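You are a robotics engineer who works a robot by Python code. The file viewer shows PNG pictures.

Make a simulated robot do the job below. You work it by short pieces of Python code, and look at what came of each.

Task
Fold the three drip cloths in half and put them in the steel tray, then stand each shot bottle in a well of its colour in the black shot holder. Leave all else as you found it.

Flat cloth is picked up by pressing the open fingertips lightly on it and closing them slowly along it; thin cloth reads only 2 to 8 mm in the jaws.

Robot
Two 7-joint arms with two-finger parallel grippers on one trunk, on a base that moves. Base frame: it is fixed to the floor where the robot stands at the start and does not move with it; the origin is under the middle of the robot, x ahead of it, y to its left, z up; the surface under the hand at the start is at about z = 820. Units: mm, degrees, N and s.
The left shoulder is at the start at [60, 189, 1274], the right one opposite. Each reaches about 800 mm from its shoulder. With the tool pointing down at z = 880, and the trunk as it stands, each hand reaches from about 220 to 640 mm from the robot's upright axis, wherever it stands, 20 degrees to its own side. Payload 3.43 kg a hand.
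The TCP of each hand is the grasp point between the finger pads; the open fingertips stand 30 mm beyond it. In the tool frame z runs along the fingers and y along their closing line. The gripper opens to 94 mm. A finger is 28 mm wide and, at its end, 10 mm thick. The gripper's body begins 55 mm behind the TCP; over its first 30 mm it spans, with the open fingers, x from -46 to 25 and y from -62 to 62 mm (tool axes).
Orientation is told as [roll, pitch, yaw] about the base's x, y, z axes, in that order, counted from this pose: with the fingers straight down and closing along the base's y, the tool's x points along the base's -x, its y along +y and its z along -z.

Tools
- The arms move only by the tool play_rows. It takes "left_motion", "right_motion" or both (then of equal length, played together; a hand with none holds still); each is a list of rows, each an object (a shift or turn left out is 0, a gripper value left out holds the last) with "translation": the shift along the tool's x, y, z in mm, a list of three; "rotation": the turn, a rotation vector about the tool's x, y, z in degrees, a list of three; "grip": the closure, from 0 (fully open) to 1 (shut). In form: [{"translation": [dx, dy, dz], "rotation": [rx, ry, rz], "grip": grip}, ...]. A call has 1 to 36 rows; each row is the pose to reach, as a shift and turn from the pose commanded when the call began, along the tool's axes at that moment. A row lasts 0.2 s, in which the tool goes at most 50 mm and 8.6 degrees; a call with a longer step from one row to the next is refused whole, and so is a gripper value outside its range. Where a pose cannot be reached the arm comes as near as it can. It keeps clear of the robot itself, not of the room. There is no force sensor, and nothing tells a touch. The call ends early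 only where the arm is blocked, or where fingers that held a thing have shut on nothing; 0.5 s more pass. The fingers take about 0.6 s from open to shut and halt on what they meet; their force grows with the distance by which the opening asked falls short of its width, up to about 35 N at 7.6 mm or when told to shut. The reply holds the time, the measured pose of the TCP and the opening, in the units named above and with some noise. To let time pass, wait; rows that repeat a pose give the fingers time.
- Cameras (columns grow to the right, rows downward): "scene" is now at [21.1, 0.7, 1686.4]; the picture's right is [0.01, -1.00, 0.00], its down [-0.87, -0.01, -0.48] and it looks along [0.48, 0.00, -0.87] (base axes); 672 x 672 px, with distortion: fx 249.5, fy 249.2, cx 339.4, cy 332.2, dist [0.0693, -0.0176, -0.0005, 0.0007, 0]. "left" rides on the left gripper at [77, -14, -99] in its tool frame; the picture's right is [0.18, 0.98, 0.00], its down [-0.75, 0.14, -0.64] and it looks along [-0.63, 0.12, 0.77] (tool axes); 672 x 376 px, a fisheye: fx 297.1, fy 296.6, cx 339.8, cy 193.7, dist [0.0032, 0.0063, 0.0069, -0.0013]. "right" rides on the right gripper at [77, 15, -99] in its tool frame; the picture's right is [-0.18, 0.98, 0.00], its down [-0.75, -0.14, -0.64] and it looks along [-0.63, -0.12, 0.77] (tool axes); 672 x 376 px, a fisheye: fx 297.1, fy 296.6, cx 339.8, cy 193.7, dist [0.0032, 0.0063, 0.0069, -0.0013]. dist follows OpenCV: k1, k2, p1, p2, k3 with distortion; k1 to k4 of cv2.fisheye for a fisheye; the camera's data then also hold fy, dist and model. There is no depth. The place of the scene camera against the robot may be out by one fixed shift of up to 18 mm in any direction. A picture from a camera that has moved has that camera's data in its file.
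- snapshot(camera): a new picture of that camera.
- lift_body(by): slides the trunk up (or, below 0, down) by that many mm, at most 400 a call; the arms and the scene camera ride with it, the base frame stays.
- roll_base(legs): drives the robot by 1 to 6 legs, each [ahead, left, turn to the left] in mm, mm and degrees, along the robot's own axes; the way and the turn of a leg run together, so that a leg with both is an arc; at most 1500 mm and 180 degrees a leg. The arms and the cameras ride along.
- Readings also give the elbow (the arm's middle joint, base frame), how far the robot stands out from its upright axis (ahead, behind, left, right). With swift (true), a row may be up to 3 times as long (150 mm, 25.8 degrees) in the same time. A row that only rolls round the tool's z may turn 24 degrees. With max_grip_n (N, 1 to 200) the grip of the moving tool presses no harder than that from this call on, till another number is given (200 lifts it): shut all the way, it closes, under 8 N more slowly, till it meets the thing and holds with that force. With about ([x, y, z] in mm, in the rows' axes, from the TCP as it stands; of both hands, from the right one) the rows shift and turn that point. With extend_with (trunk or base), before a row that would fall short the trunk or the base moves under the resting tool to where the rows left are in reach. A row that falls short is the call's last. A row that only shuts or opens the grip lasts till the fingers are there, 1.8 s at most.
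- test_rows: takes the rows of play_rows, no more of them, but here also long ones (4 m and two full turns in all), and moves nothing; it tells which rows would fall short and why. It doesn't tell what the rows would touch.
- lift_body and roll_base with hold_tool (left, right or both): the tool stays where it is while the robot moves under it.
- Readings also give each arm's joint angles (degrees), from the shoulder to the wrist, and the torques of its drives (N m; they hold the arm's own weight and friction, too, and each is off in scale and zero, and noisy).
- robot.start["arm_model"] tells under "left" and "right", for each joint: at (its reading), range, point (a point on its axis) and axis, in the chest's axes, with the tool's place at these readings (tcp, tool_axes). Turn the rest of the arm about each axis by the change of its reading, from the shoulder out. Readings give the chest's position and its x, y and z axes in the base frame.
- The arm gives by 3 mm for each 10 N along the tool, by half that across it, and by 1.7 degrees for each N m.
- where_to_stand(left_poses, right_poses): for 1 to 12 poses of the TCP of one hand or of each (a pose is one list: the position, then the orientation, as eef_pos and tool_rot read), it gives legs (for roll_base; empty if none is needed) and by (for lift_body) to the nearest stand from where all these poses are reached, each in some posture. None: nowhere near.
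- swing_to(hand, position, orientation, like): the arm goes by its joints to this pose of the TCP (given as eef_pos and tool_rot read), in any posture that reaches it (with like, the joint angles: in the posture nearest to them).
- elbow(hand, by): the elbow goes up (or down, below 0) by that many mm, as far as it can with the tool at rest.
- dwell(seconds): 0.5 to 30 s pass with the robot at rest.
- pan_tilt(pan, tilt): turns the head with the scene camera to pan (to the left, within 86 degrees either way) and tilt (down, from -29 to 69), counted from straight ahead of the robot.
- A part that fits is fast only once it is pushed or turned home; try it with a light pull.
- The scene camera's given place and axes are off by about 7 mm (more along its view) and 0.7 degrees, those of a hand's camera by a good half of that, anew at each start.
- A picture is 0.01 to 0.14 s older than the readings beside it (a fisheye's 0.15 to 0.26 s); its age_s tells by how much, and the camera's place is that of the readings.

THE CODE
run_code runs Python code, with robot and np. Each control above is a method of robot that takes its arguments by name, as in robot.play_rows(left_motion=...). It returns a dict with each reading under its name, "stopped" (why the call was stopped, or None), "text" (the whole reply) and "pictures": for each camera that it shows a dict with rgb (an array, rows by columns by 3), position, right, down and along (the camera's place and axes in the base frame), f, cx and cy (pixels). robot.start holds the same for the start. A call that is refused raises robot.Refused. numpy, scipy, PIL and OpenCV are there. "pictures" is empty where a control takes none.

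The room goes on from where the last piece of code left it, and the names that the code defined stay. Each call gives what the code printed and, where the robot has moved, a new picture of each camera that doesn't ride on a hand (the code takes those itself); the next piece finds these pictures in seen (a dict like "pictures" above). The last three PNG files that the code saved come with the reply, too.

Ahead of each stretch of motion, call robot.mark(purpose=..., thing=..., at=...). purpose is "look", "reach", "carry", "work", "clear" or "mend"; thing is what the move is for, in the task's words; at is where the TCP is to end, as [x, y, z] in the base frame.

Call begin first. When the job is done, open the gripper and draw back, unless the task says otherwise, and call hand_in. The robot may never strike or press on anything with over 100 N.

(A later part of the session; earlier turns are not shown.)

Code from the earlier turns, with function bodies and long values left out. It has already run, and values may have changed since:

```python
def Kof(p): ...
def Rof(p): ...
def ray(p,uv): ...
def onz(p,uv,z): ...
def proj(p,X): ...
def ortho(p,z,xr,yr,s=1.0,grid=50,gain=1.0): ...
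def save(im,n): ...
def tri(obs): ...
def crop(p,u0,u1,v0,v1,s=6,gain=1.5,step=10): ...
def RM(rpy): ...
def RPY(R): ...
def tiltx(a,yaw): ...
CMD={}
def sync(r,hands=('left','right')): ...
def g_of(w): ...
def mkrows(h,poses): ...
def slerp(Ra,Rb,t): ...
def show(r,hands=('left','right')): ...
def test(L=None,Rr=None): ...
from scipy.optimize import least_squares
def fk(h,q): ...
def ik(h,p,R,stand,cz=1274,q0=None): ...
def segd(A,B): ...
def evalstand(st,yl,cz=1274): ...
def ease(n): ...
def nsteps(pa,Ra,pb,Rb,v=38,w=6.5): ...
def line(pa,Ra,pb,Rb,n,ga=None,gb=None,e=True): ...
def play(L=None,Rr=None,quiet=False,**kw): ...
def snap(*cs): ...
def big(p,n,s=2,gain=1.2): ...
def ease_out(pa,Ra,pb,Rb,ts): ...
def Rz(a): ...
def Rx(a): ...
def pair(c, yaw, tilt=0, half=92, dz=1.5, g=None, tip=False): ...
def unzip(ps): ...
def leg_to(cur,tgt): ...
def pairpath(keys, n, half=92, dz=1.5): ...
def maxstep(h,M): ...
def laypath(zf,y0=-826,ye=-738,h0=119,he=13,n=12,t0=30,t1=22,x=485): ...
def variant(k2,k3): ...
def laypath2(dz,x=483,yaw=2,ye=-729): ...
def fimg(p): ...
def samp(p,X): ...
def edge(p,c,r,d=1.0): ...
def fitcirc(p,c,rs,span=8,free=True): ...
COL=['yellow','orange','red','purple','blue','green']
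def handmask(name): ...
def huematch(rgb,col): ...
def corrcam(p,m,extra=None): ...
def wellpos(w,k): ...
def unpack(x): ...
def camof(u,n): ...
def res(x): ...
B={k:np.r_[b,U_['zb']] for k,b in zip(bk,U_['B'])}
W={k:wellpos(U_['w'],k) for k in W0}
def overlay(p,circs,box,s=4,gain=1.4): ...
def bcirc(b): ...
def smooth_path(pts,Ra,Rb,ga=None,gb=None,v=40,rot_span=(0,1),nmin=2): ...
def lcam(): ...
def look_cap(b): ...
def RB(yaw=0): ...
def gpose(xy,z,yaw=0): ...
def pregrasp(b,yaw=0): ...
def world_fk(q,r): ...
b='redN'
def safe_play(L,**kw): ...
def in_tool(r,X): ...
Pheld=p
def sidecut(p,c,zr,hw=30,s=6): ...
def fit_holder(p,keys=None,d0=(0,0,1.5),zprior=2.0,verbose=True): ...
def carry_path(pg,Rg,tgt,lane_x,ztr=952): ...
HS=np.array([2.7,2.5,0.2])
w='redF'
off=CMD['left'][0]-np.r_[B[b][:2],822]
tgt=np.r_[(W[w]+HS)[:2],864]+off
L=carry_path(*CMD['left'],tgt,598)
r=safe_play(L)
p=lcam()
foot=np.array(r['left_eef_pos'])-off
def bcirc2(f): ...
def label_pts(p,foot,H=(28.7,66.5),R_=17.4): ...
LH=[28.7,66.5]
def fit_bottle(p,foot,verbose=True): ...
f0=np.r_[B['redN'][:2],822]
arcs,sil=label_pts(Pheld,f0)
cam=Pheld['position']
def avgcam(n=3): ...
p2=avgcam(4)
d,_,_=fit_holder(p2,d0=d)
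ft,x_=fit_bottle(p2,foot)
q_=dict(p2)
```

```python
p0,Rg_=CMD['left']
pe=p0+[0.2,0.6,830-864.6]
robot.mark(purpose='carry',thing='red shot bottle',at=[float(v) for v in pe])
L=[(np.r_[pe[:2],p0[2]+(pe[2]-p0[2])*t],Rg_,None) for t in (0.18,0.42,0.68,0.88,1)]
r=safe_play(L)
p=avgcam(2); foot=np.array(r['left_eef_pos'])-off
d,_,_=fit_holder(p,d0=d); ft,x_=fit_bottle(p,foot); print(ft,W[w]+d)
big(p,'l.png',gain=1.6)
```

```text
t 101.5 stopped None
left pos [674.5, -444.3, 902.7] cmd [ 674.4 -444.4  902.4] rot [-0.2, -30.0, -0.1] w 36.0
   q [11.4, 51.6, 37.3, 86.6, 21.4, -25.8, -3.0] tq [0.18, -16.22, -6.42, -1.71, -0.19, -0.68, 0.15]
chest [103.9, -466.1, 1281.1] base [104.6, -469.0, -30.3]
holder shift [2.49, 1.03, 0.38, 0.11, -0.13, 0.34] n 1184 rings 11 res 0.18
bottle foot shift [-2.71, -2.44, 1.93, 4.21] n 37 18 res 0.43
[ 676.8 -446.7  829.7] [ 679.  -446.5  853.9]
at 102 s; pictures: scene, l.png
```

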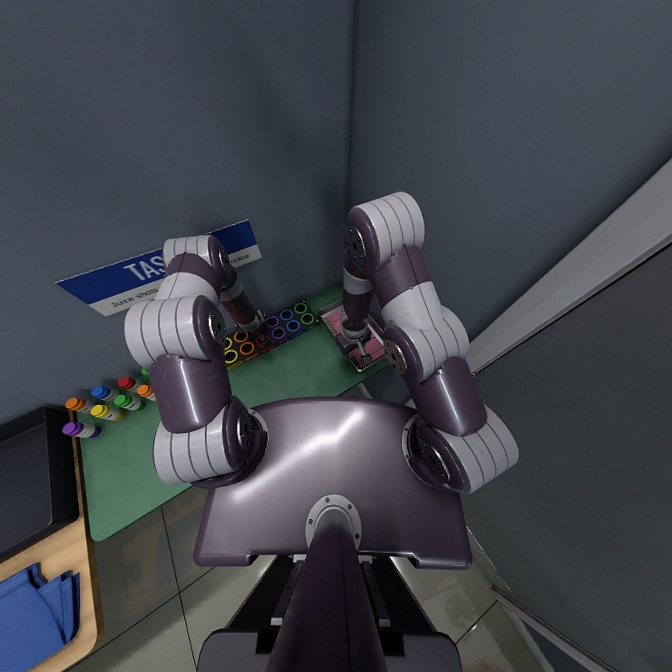

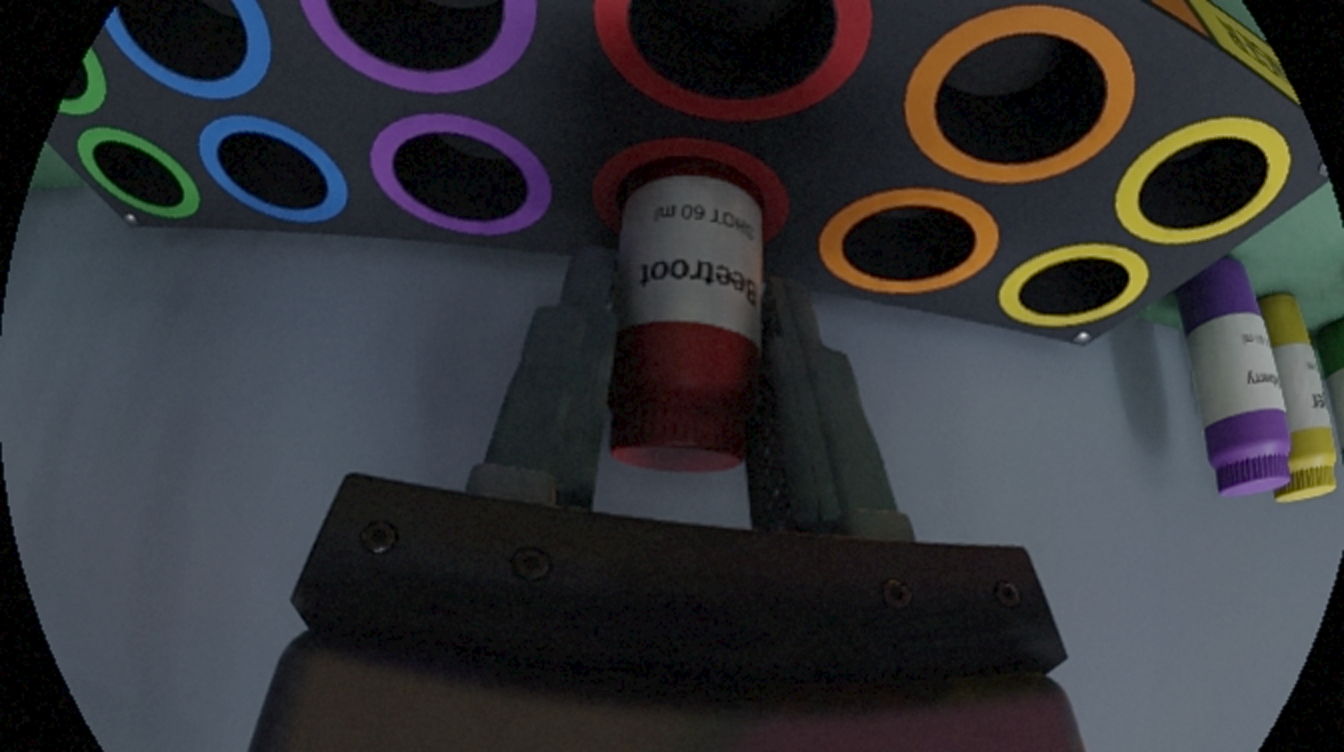

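```python
NAME={k:k+' shot bottle' for k in COL}
WOPEN=45
def release(b):
    p0,Rg=CMD['left']; up=p0+[-26,0,62]
    robot.mark(purpose='clear',thing=NAME[b[:-1]],at=[float(v) for v in up])
    g=g_of(WOPEN)
    return safe_play([(p0,Rg,g)]+line(p0,Rg,up,Rg,3),quiet=True)
def reach(b):
    pp,Rg=pregrasp(b); p0,Ra=CMD['left']
    mid=(p0+pp)/2; mid[2]=max(p0[2],pp[2])+6
    L=smooth_path([p0,mid,pp],Ra,Rg,v=47)
    robot.mark(purpose='reach',thing=NAME[b[:-1]],at=[float(v) for v in pp])
    return safe_play(L)
r=release('redN')
pr_=avgcam(2); d,_,_=fit_holder(pr_,d0=d)
for z in (917,919,921,923): print(z,fitcirc(pr_,np.r_[(W['redF']+d)[:2],z],(14.7,),4),(W['redF']+d))
big(pr_,'a.png',gain=1.5)
b='blueN'; r=reach(b)
p,cc,s,q,ok=look_cap(b)
save(overlay(p,bcirc(cc),(0,672,0,376),2,1.3),'l.png')
```

```text
holder shift [2.05, 0.83, -0.45, 0.11, -0.12, 0.26] n 1075 rings 12 res 0.19
917 (array([ 681.3, -445.9,  917. ]), np.float64(1.0091781957310726), np.float32(27.057049)) [ 678.6 -446.7  853.1]
919 (array([ 678.2, -446.1,  919. ]), np.float64(0.9932689078784356), np.float32(27.246422)) [ 678.6 -446.7  853.1]
921 (array([ 675. , -446.4,  921. ]), np.float64(0.9770740797766421), np.float32(28.083319)) [ 678.6 -446.7  853.1]
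923 (array([ 671.9, -446.6,  923. ]), np.float64(0.9585583953205397), np.float32(28.82409)) [ 678.6 -446.7  853.1]
t 105.9 stopped None
left pos [568.7, -148.6, 963.2] cmd [ 569.  -148.3  963. ] rot [-0.1, -29.9, -0.2] w 44.9
   q [70.7, 35.7, 40.9, 104.5, -39.5, -30.9, -1.4] tq [-0.71, -13.52, -5.88, -1.6, 0.04, -0.51, 0.07]
chest [103.2, -464.8, 1281.0] base [104.6, -469.0, -30.3]
blueN fit [ 608.5 -147.3  912.9] prior [ 606.  -148.3  912.9] scale 1.0 q 46.4 hue 1.0
at 106 s; pictures: scene, a.png, l.png
```

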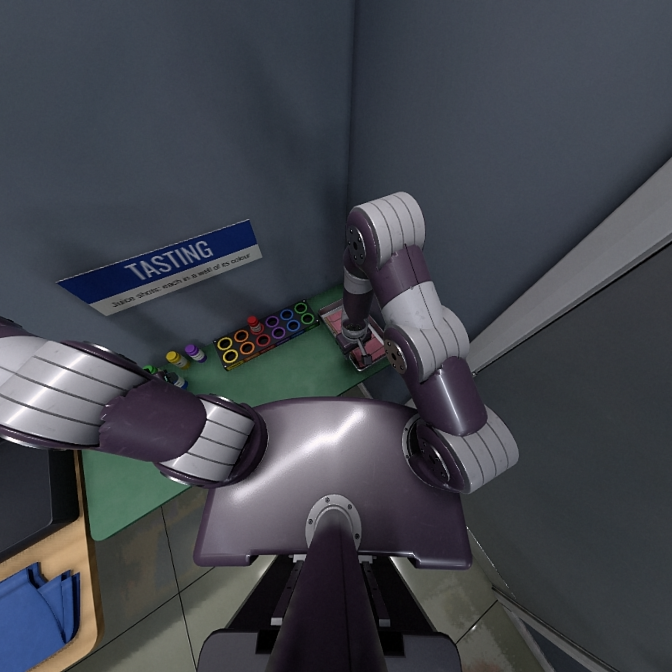

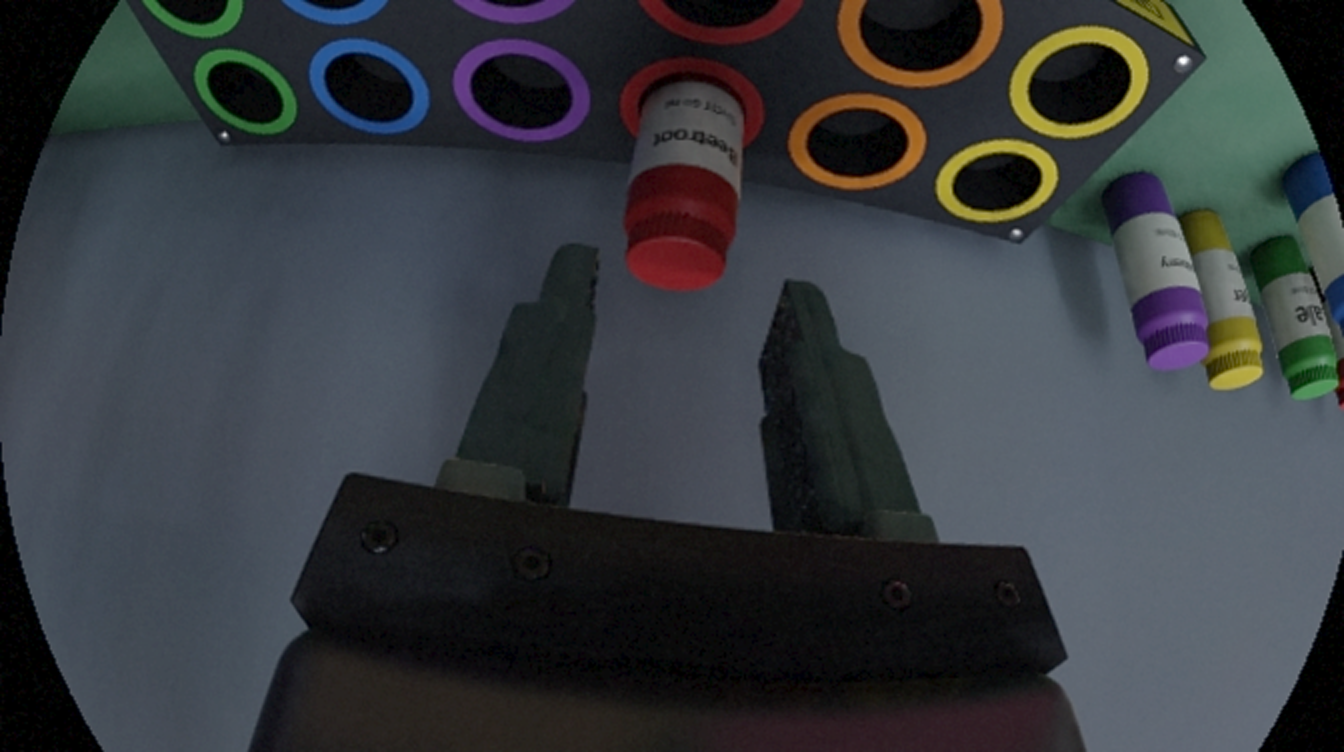

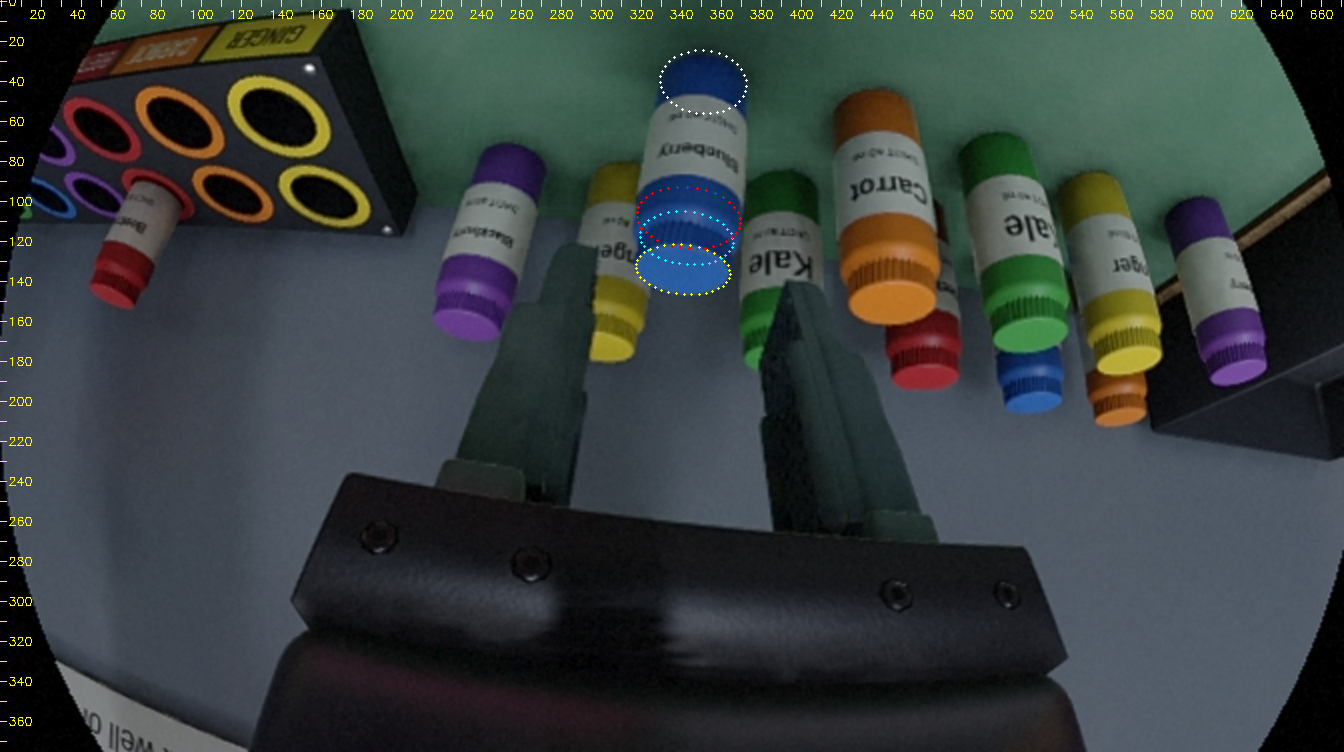

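```python
ST={}
def grasp(b,cc):
    B[b]=cc; pg,Rg,_=gpose(cc,895); p0,Ra=CMD['left']
    robot.mark(purpose='reach',thing=NAME[b[:-1]],at=[float(v) for v in pg])
    r=safe_play(line(p0,Ra,pg,Rg,4)+[(pg,Rg,1.0)],max_grip_n=12,quiet=True)
    print('grip',r['left_gripper_width'],r['left_eef_pos'],pg)
    if not 32<r['left_gripper_width']<39: raise RuntimeError('odd grip')
    ST['off']=np.array([-5,0,73.]); ST['Pheld']=lcam()
    return r
HS=np.array([1.9,1.0,0.3])
def carry(b,w,lane=598):
    tgt=np.r_[(W[w]+HS)[:2],864]+ST['off']+[0.3,1.5,0]
    L=carry_path(*CMD['left'],tgt,lane)
    robot.mark(purpose='carry',thing=NAME[b[:-1]],at=[float(v) for v in tgt])
    return safe_play(L)
def hover_check(r,w,name='l.png'):
    p=avgcam(3); d,n_,rs=fit_holder(p,d0=HS)
    foot=np.array(r['left_eef_pos'])-ST['off']
    ft,x_=fit_bottle(p,foot)
    mid=ft+np.r_[x_[2:4]*0.15,0]      # axis 15 mm above the foot
    err=(W[w]+d-mid)[:2]; print(w,'well',W[w]+d,'axis',mid,'err',err,'width',r['left_gripper_width'])
    q_=dict(p); q_['rgb']=np.clip(p['rgb']*1.4,0,255).astype(np.uint8)
    a=sidecut(q_,np.r_[(W[w]+d)[:2],0],(825,965))
    o=overlay(q_,[(W[k]+d,18.9,(0,255,0)) for k in W]+[(ft+np.r_[x_[2:4]*h/100,h],rad,(0,255,255)) for h,rad in ((5,16.5),(LH[0],17.4),(LH[1],17.4),(90.9,14.7))],(150,550,0,280),3,1.4)
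    save(np.hstack([o,a[:840]]),name)
    ST.update(err=err,d=d,x=x_,n=n_,rs=rs); return err
r=grasp(b,cc)
w='blueF'; r=carry(b,w); hover_check(r,w)
```

```text
grip 36.0 [604.0, -147.1, 895.1] [ 603.5 -147.3  895. ]
t 111.8 stopped None
left pos [676.7, -569.5, 937.6] cmd [ 676.9 -568.8  937. ] rot [-0.3, -30.0, -0.1] w 36.0
   q [-5.6, 56.5, 21.4, 86.7, 60.1, -19.5, -26.6] tq [-0.38, -17.41, -7.9, -3.46, -0.26, -0.67, 0.16]
chest [103.6, -466.6, 1280.8] base [104.6, -469.0, -30.3]
holder shift [1.08, 0.01, 0.04, 0.15, -0.16, 0.28] n 863 rings 9 res 0.17
bottle foot shift [-3.15, -0.07, 1.13, 0.06] n 41 18 res 0.21
blueF well [ 680.7 -571.3  853.6] axis [ 678.7 -569.6  864.6] err [ 2.  -1.7] width 36.0
at 112 s; pictures: scene, l.png
```

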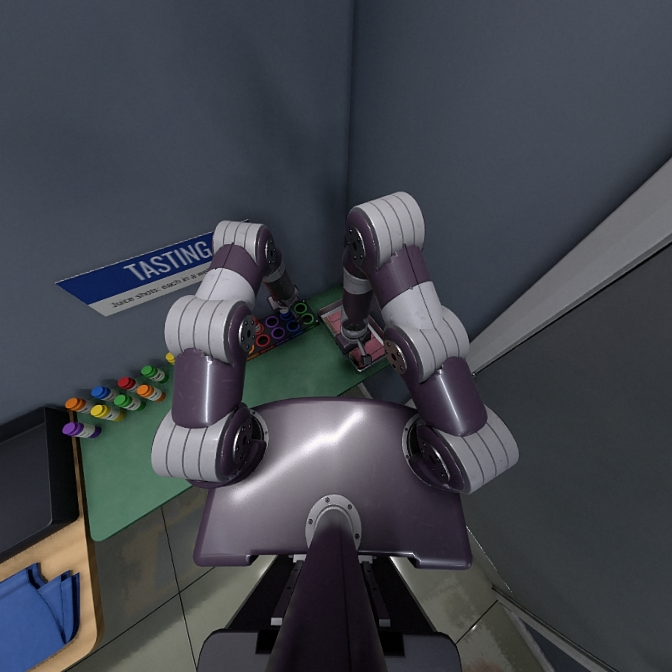

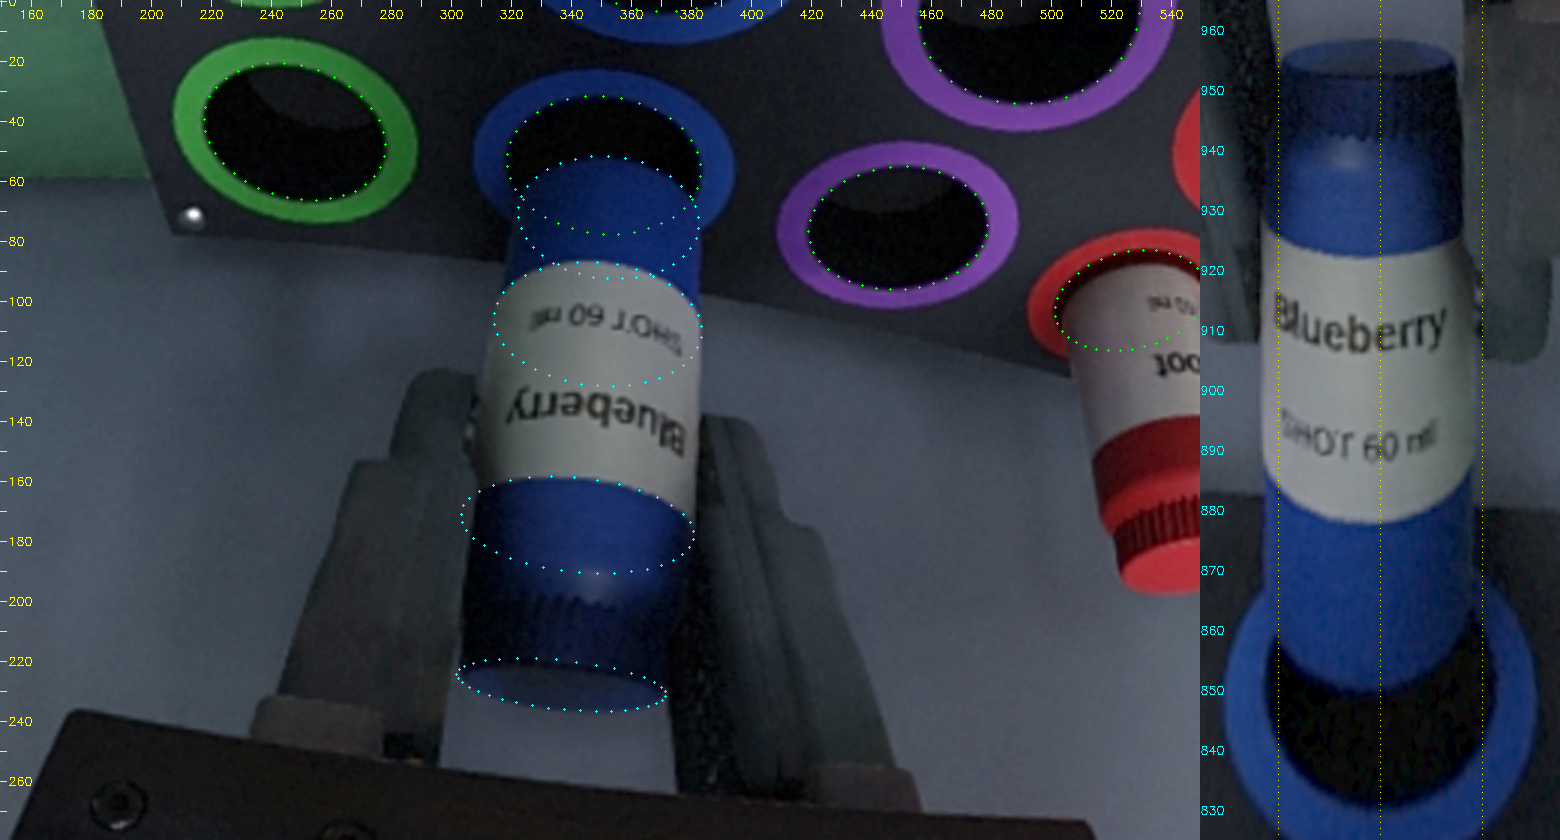

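```python
def insert(b,w):
    p0,Rg=CMD['left']; err=ST['err']
    if np.linalg.norm(err)>6 or ST['n']<200 or ST['rs']>0.4 or np.abs(ST['x'][2:]).max()>7: raise RuntimeError('check fit')
    pe=p0+np.r_[err,829.2+ST['d'][2]-864.6]
    robot.mark(purpose='carry',thing=NAME[b[:-1]],at=[float(v) for v in pe])
    L=[(np.r_[pe[:2],p0[2]+(pe[2]-p0[2])*t],Rg,None) for t in (0.1,0.33,0.62,0.87,1)]
    r=safe_play(L)
    dz=r['left_eef_pos'][2]-pe[2]
    p=lcam(); d,_,_=fit_holder(p,d0=ST['d']); ft,x_=fit_bottle(p,np.array(r['left_eef_pos'])-ST['off']+np.r_[ST['x'][:2],0])
    print('seated: dz',round(dz,1),'foot-well',ft[:2]-(W[w]+d)[:2])
    ST['Pin']=p
    if dz>2.5 or np.linalg.norm(ft[:2]-(W[w]+d)[:2])>5:
        big(p,'a.png',gain=1.5); raise RuntimeError('not seated?')
    return r
r=insert(b,w); r=release(b); big(lcam(),'a.png',gain=1.4)
b='orangeN'; r=reach(b)
p,cc,s,q,ok=look_cap(b)
save(overlay(p,bcirc(cc),(0,672,0,376),2,1.3),'l.png')
```

```text
t 113.3 stopped None
left pos [678.7, -570.8, 902.6] cmd [ 678.9 -570.5  901.6] rot [-0.3, -30.0, -0.1] w 36.0
   q [-5.6, 62.3, 22.5, 81.0, 57.6, -20.1, -23.9] tq [-0.9, -16.14, -7.81, -2.86, -0.1, -0.64, 0.13]
chest [103.8, -466.6, 1280.8] base [104.6, -469.0, -30.3]
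holder shift [1.14, 0.15, -0.56, 0.11, -0.14, 0.34] n 967 rings 10 res 0.17
bottle foot shift [-1.56, 0.33, 4.36, 0.05] n 40 18 res 0.23
seated: dz 1.0 foot-well [-1.8  0.6]
t 119.1 stopped None
left pos [566.8, -78.0, 962.9] cmd [565.9 -78.7 963. ] rot [0.0, -30.2, 0.1] w 44.9
   q [80.2, 42.2, 32.7, 99.1, -58.6, -26.8, 10.1] tq [-0.58, -14.68, -6.8, -2.66, 0.08, -0.6, 0.12]
chest [103.0, -464.3, 1281.1] base [104.6, -469.0, -30.3]
orangeN fit [605.8 -76.7 912.9] prior [602.9 -78.7 912.9] scale 1.002 q 60.5 hue 1.0
at 119 s; pictures: scene, a.png, l.png
```

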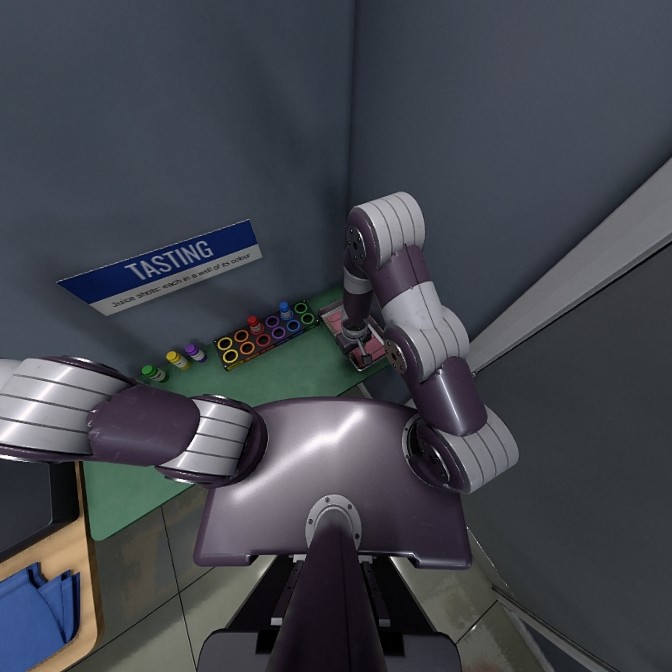

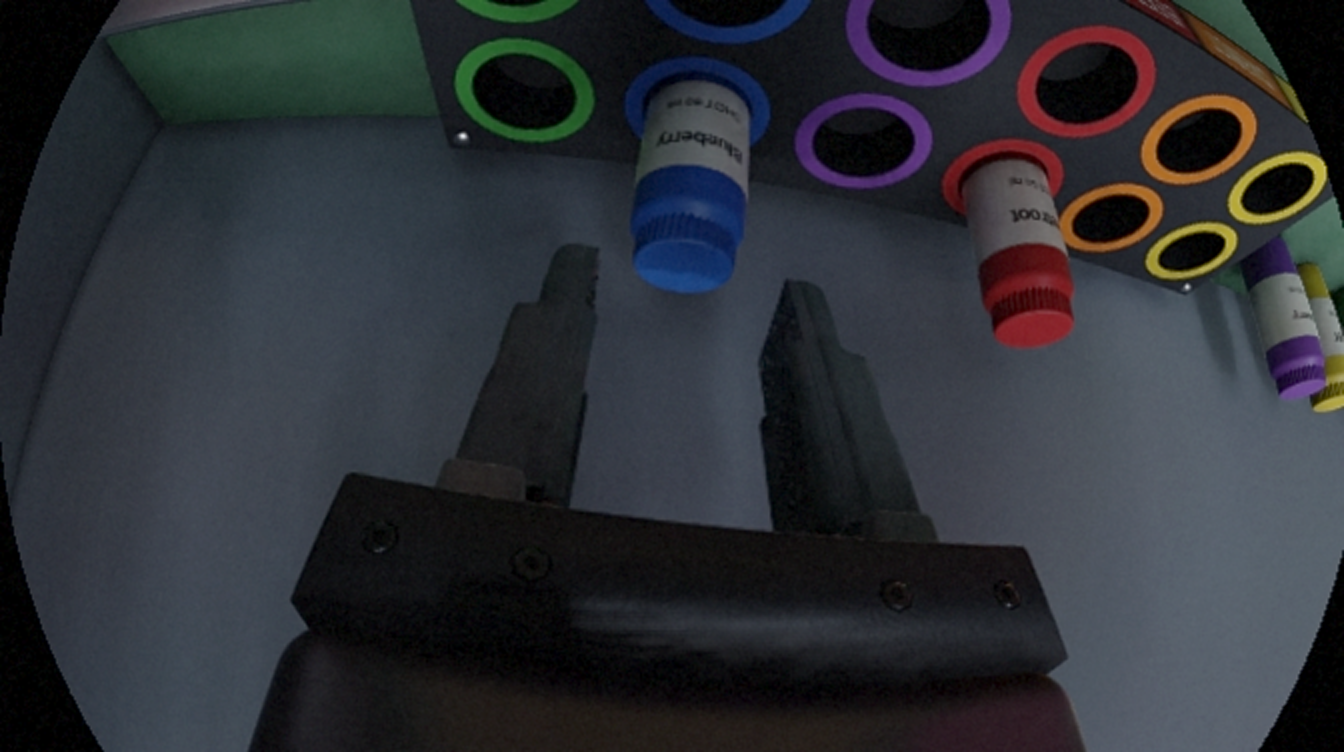

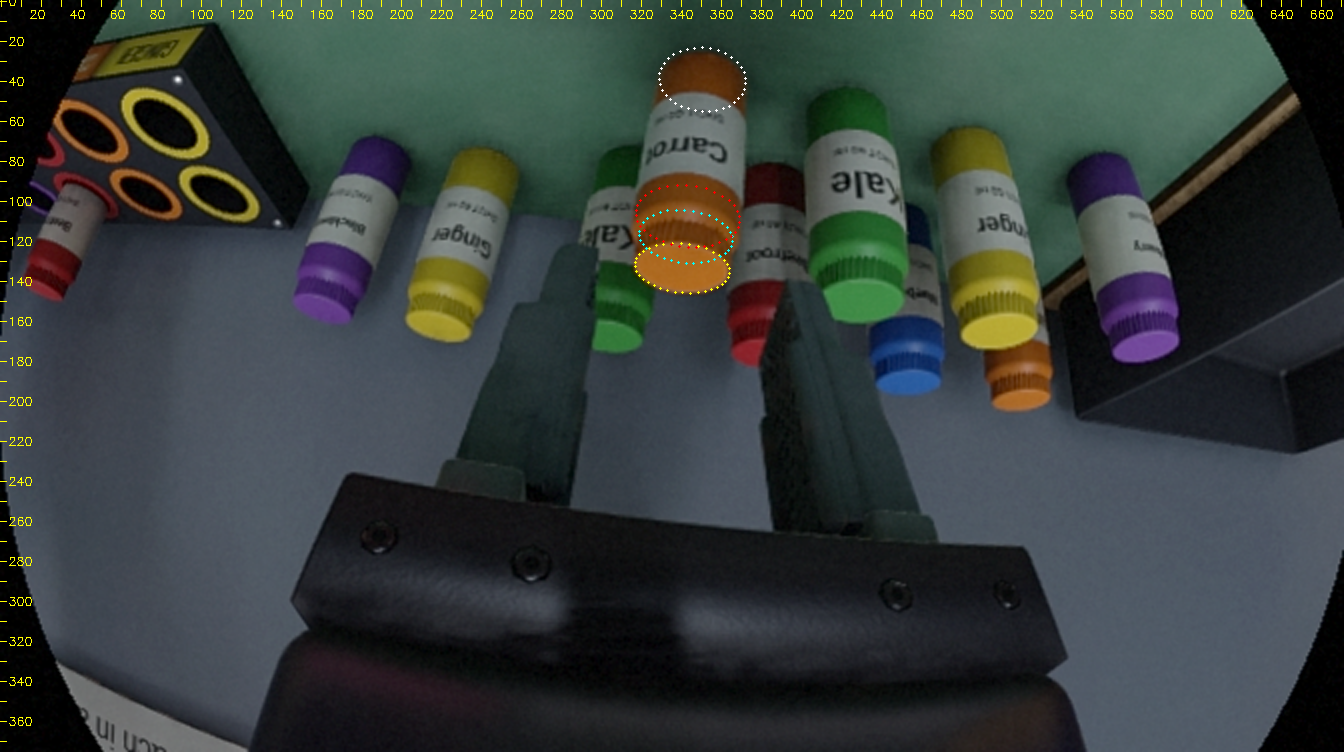

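```python
def carry(b,w,lane=598):
    tgt=np.r_[(W[w]+HS)[:2],864]+ST['off']+[1.3,0.4,0]
    L=carry_path(*CMD['left'],tgt,lane)
    robot.mark(purpose='carry',thing=NAME[b[:-1]],at=[float(v) for v in tgt])
    return safe_play(L)
r=grasp(b,cc)
w='orangeF'; r=carry(b,w); hover_check(r,w)
```

```text
grip 34.3 [602.3, -76.4, 895.8] [600.8 -76.7 895. ]
t 124.6 stopped None
left pos [673.4, -384.6, 937.2] cmd [ 673.2 -384.2  937. ] rot [0.0, -30.0, 0.0] w 34.0
   q [21.2, 42.2, 41.2, 92.0, 10.6, -25.6, -1.7] tq [0.41, -14.76, -6.71, -2.19, -0.17, -0.83, 0.2]
chest [103.7, -465.7, 1281.3] base [104.6, -469.0, -30.3]
holder shift [1.8, 0.83, 0.41, 0.02, -0.18, 0.24] n 630 rings 8 res 0.18
bottle foot shift [-4.01, 0.31, -0.72, -0.14] n 41 18 res 0.19
orangeF well [ 676.8 -384.7  853.9] axis [ 674.3 -384.3  864.2] err [ 2.5 -0.4] width 34.0
at 125 s; pictures: scene, l.png
```

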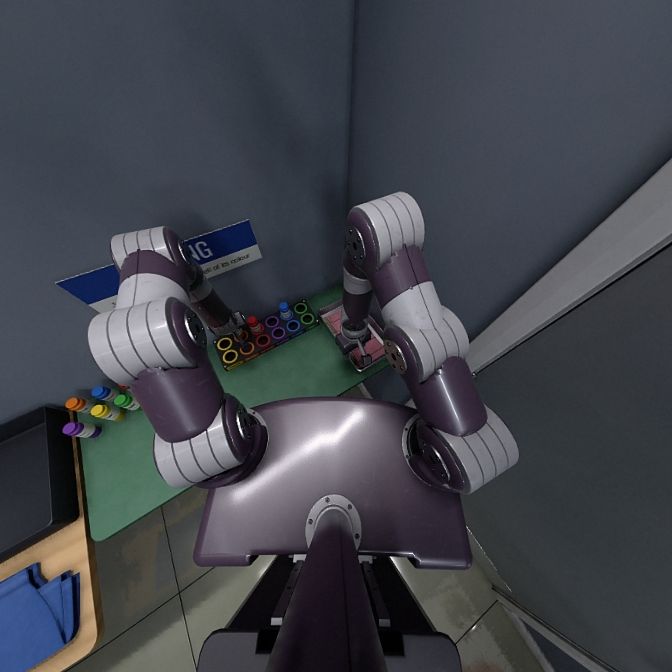

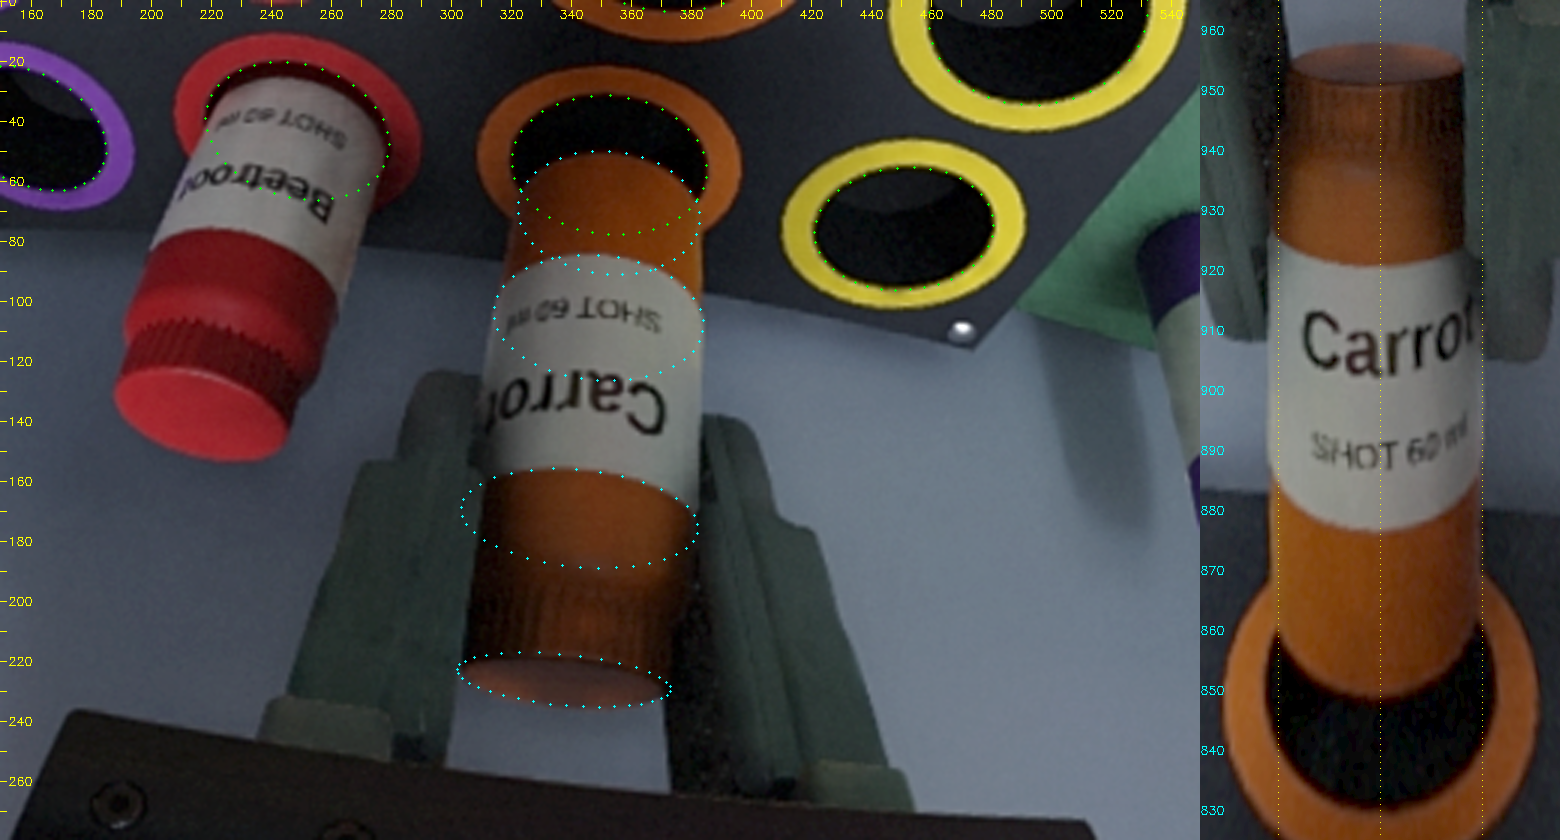

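```python
ST['err']=ST['err']+[-0.5,0]
r=insert(b,w); r=release(b); big(lcam(),'a.png',gain=1.4)
b='greenN'; B[b][:2]+=[2,1.5]; r=reach(b)
p,cc,s,q,ok=look_cap(b)
save(overlay(p,bcirc(cc),(0,672,0,376),2,1.3),'l.png')
```

```text
t 126.1 stopped None
left pos [675.8, -384.7, 902.2] cmd [ 675.2 -384.6  902. ] rot [-0.3, -30.2, 0.1] w 34.0
   q [21.4, 49.0, 41.7, 86.5, 9.3, -27.5, -0.4] tq [0.07, -15.73, -7.17, -2.29, 0.05, -0.76, 0.1]
chest [103.8, -465.8, 1281.3] base [104.6, -469.0, -30.3]
holder shift [2.46, 0.92, -0.44, 0.0, -0.14, 0.3] n 781 rings 10 res 0.17
bottle foot shift [-0.59, 0.01, -0.18, 0.05] n 41 18 res 0.15
seated: dz 0.2 foot-well [-1.3  0.3]
t 130.3 stopped None
left pos [568.8, -17.0, 962.4] cmd [568.6 -17.4 963. ] rot [-0.4, -30.2, 0.2] w 44.9
   q [85.9, 52.1, 19.4, 95.3, -79.5, -25.2, 26.9] tq [-0.31, -16.33, -7.46, -1.87, 0.08, -0.46, 0.12]
chest [103.1, -463.6, 1281.4] base [104.6, -469.0, -30.3]
greenN fit [604.6 -14.7 912.9] prior [605.6 -17.4 912.9] scale 0.998 q 42.2 hue 1.0
at 130 s; pictures: scene, a.png, l.png
```

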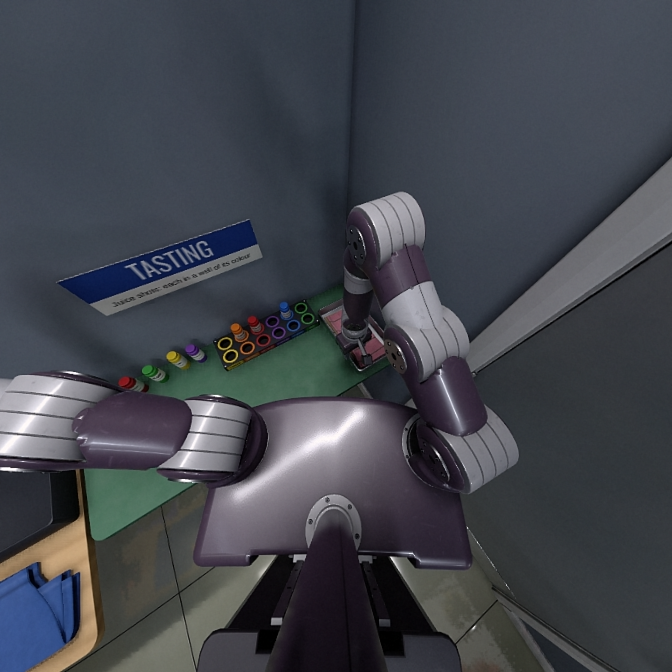

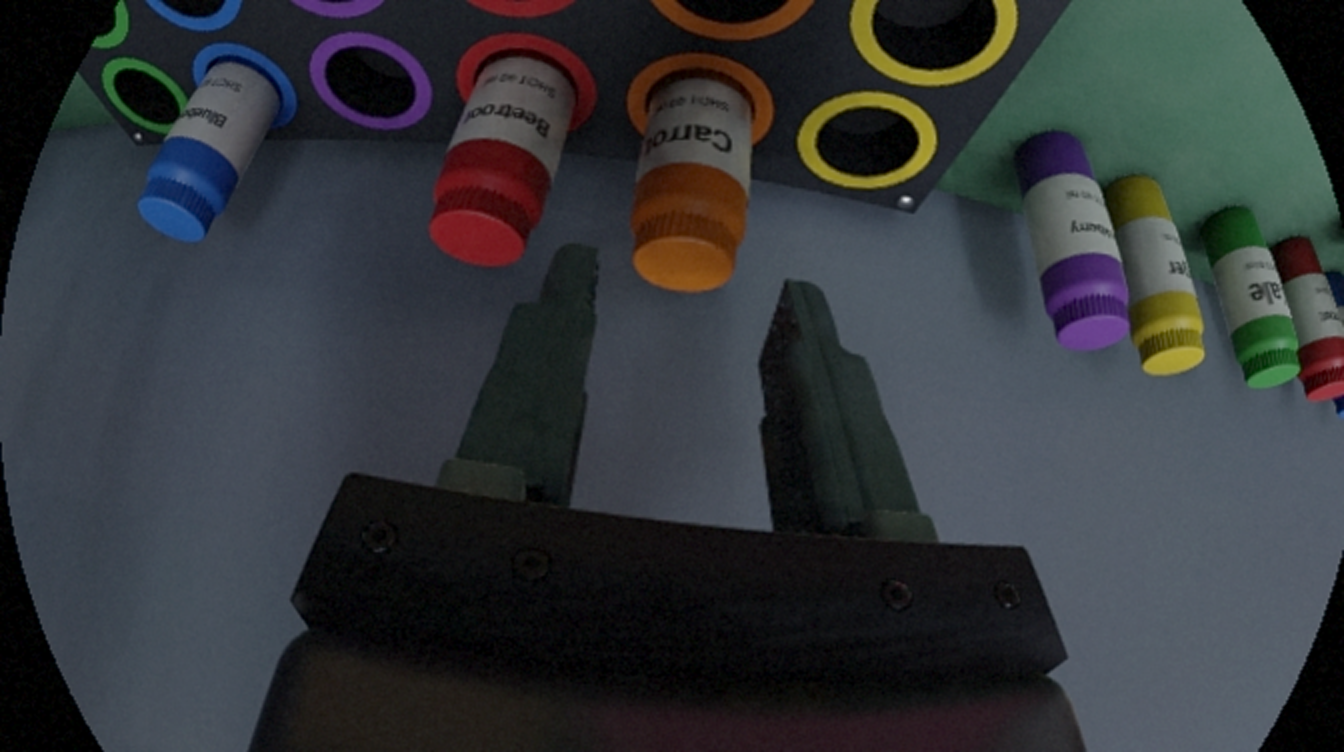

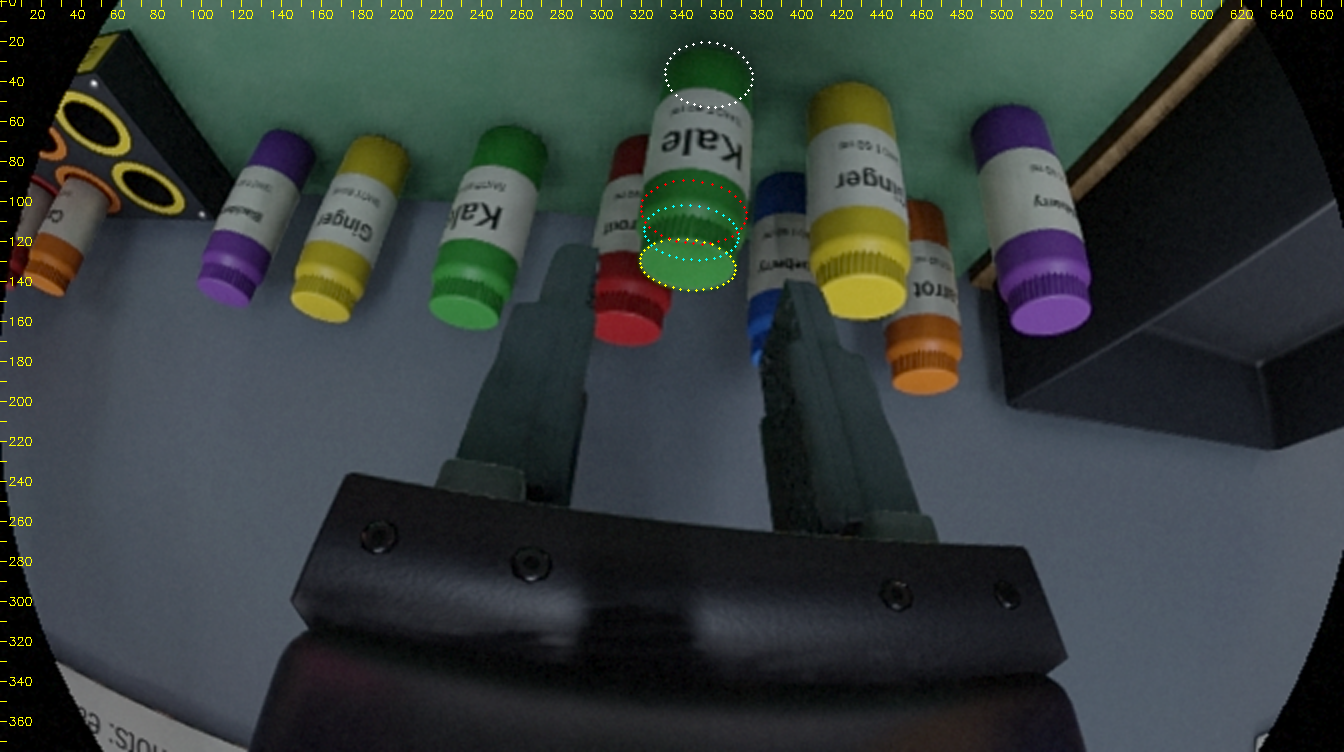

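```python
def grasp(b,cc,wd=None,dy=0):
    B[b]=cc; pg,Rg,_=gpose(cc,895); pg[1]+=dy; p0,Ra=CMD['left']
    robot.mark(purpose='reach',thing=NAME[b[:-1]],at=[float(v) for v in pg])
    L=line(p0,Ra,pg,Rg,4,None,None if wd is None else g_of(wd))
    L[0][0][1]=0.3*p0[1]+0.7*pg[1]
    for l in L[1:]: l[0][1]=pg[1]
    r=safe_play(L+[(pg,Rg,1.0)],max_grip_n=12,quiet=True)
    print('grip',r['left_gripper_width'],r['left_eef_pos'],pg)
    if not 32<r['left_gripper_width']<39: raise RuntimeError('odd grip')
    ST['off']=np.array([-5,0,r['left_eef_pos'][2]-822]); ST['Pheld']=lcam()
    return r
r=grasp(b,cc,wd=42,dy=-0.5)
big(ST['Pheld'],'a.png')
w='greenF'; r=carry(b,w); hover_check(r,w)
```

```text
grip 36.0 [601.5, -14.7, 895.5] [599.6 -15.2 895. ]
t 137.9 stopped None
left pos [679.5, -631.4, 938.3] cmd [ 679.4 -631.8  937.5] rot [-0.2, -29.9, 0.0] w 36.0
   q [-11.9, 66.0, 8.5, 83.3, 86.6, -19.5, -48.3] tq [-0.68, -17.48, -8.11, -4.07, -0.2, -0.53, 0.16]
chest [103.5, -466.8, 1281.5] base [104.6, -469.0, -30.3]
holder shift [0.85, 0.5, -0.59, 0.1, -0.17, 0.26] n 609 rings 6 res 0.15
bottle foot shift [-2.24, -1.97, 2.86, 4.18] n 38 18 res 0.34
greenF well [ 682.1 -632.7  853. ] axis [ 682.7 -632.7  864.8] err [-0.6  0.1] width 36.0
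at 138 s; pictures: scene, a.png, l.png
```

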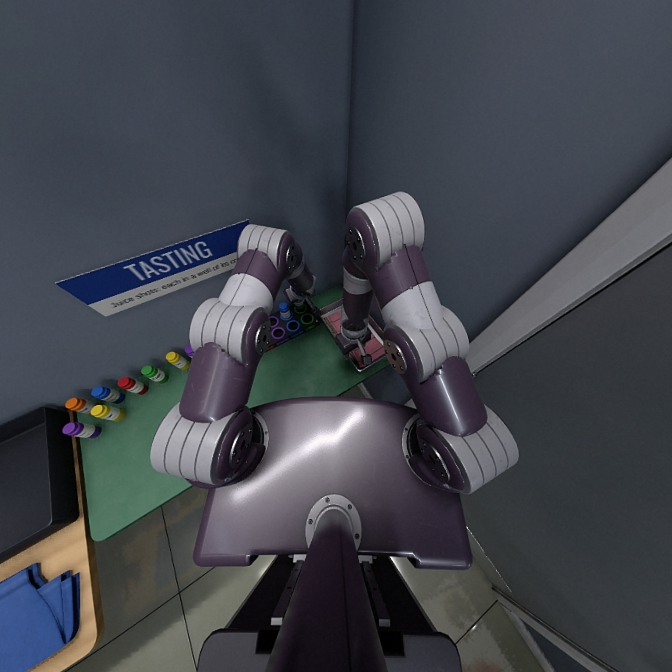

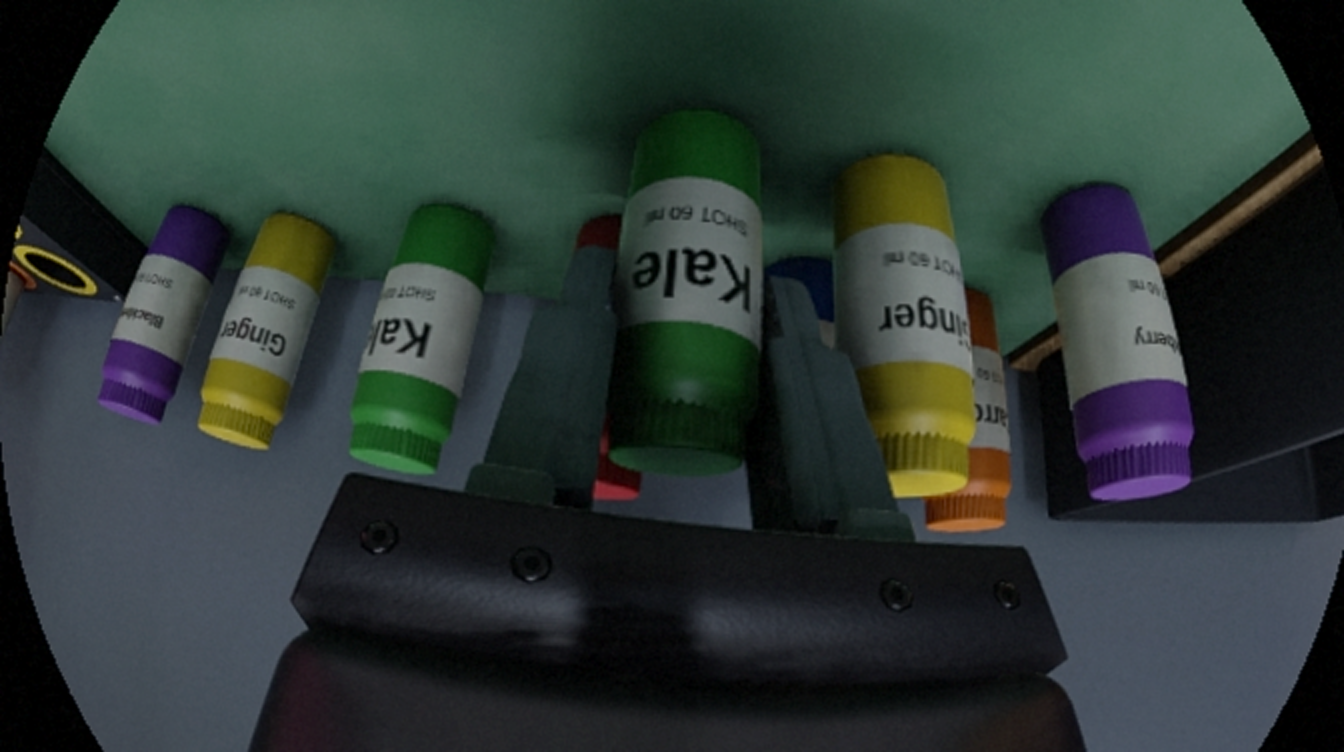

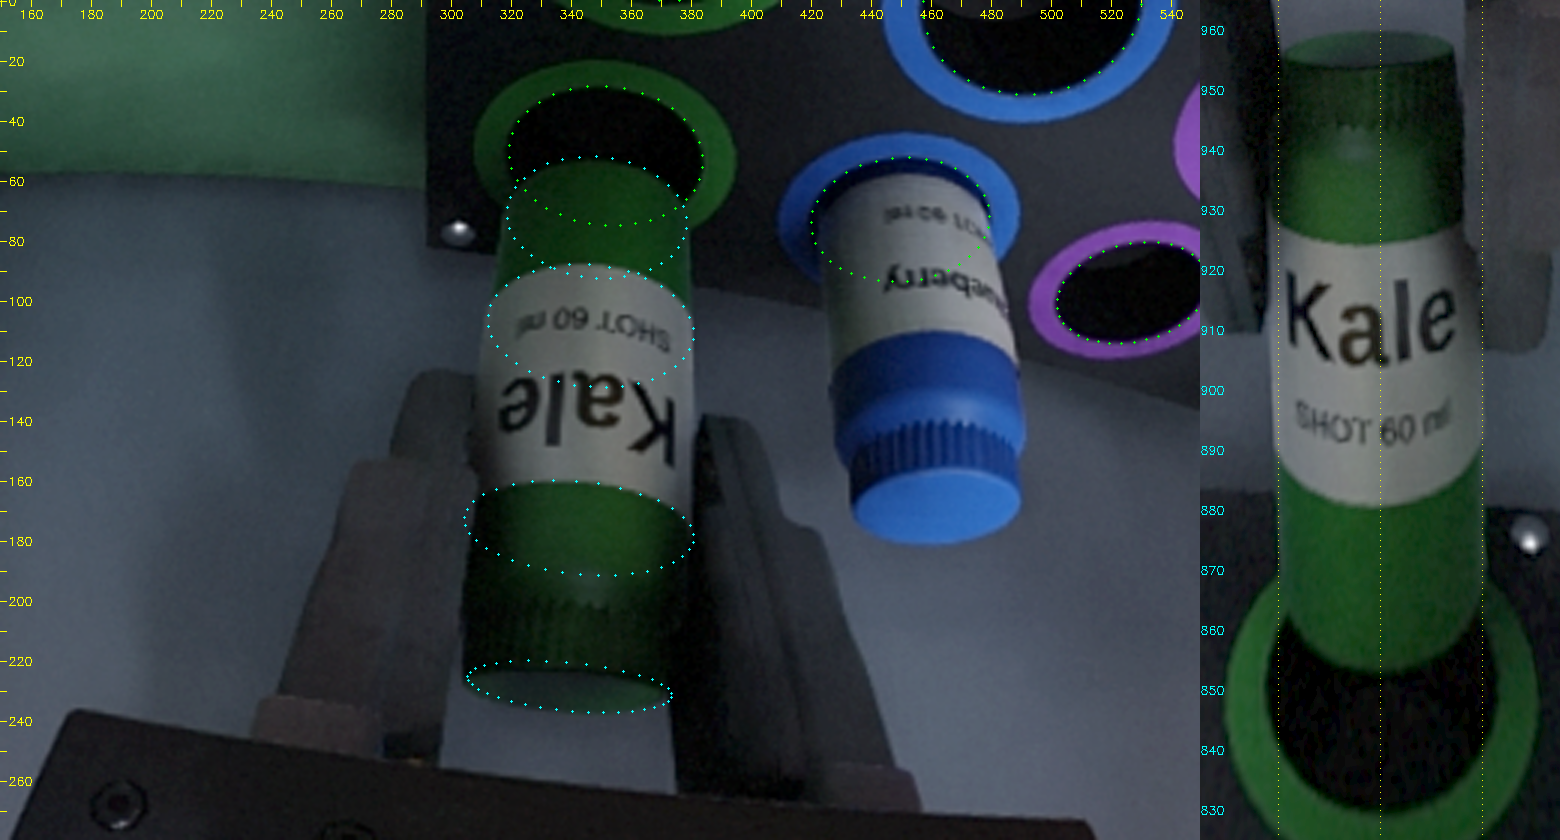

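```python
r=insert(b,w); r=release(b); big(lcam(),'a.png',gain=1.4)
b='yellowN'; B[b][:2]+=[0,4]; r=reach(b)
p,cc,s,q,ok=look_cap(b)
save(overlay(p,bcirc(cc),(0,672,0,376),2,1.3),'l.png')
```

```text
t 139.3 stopped None
left pos [679.3, -631.5, 901.9] cmd [ 678.8 -631.7  901.5] rot [-0.1, -29.9, 0.0] w 36.0
   q [-11.9, 71.5, 10.0, 77.7, 83.1, -19.7, -44.5] tq [-0.12, -18.79, -8.81, -3.5, -0.19, -0.48, 0.17]
chest [103.6, -466.9, 1281.5] base [104.6, -469.0, -30.3]
holder shift [1.63, -0.21, -1.64, 0.09, -0.16, 0.29] n 669 rings 7 res 0.15
bottle foot shift [-0.47, 0.39, 3.04, 3.22] n 38 18 res 0.4
seated: dz 0.4 foot-well [-1.3  0.3]
t 145.7 stopped None
left pos [568.1, 43.6, 963.8] cmd [566.7  43.2 963. ] rot [0.1, -30.2, -0.2] w 44.9
   q [90.5, 60.8, 9.2, 88.3, -101.1, -26.5, 45.7] tq [-0.31, -17.31, -7.78, -3.39, 0.11, -0.42, 0.07]
chest [103.1, -463.7, 1281.1] base [104.6, -469.0, -30.3]
yellowN fit [610.1  41.3 912.9] prior [603.7  43.2 912.9] scale 1.022 q 70.1 hue 1.0
at 146 s; pictures: scene, a.png, l.png
```

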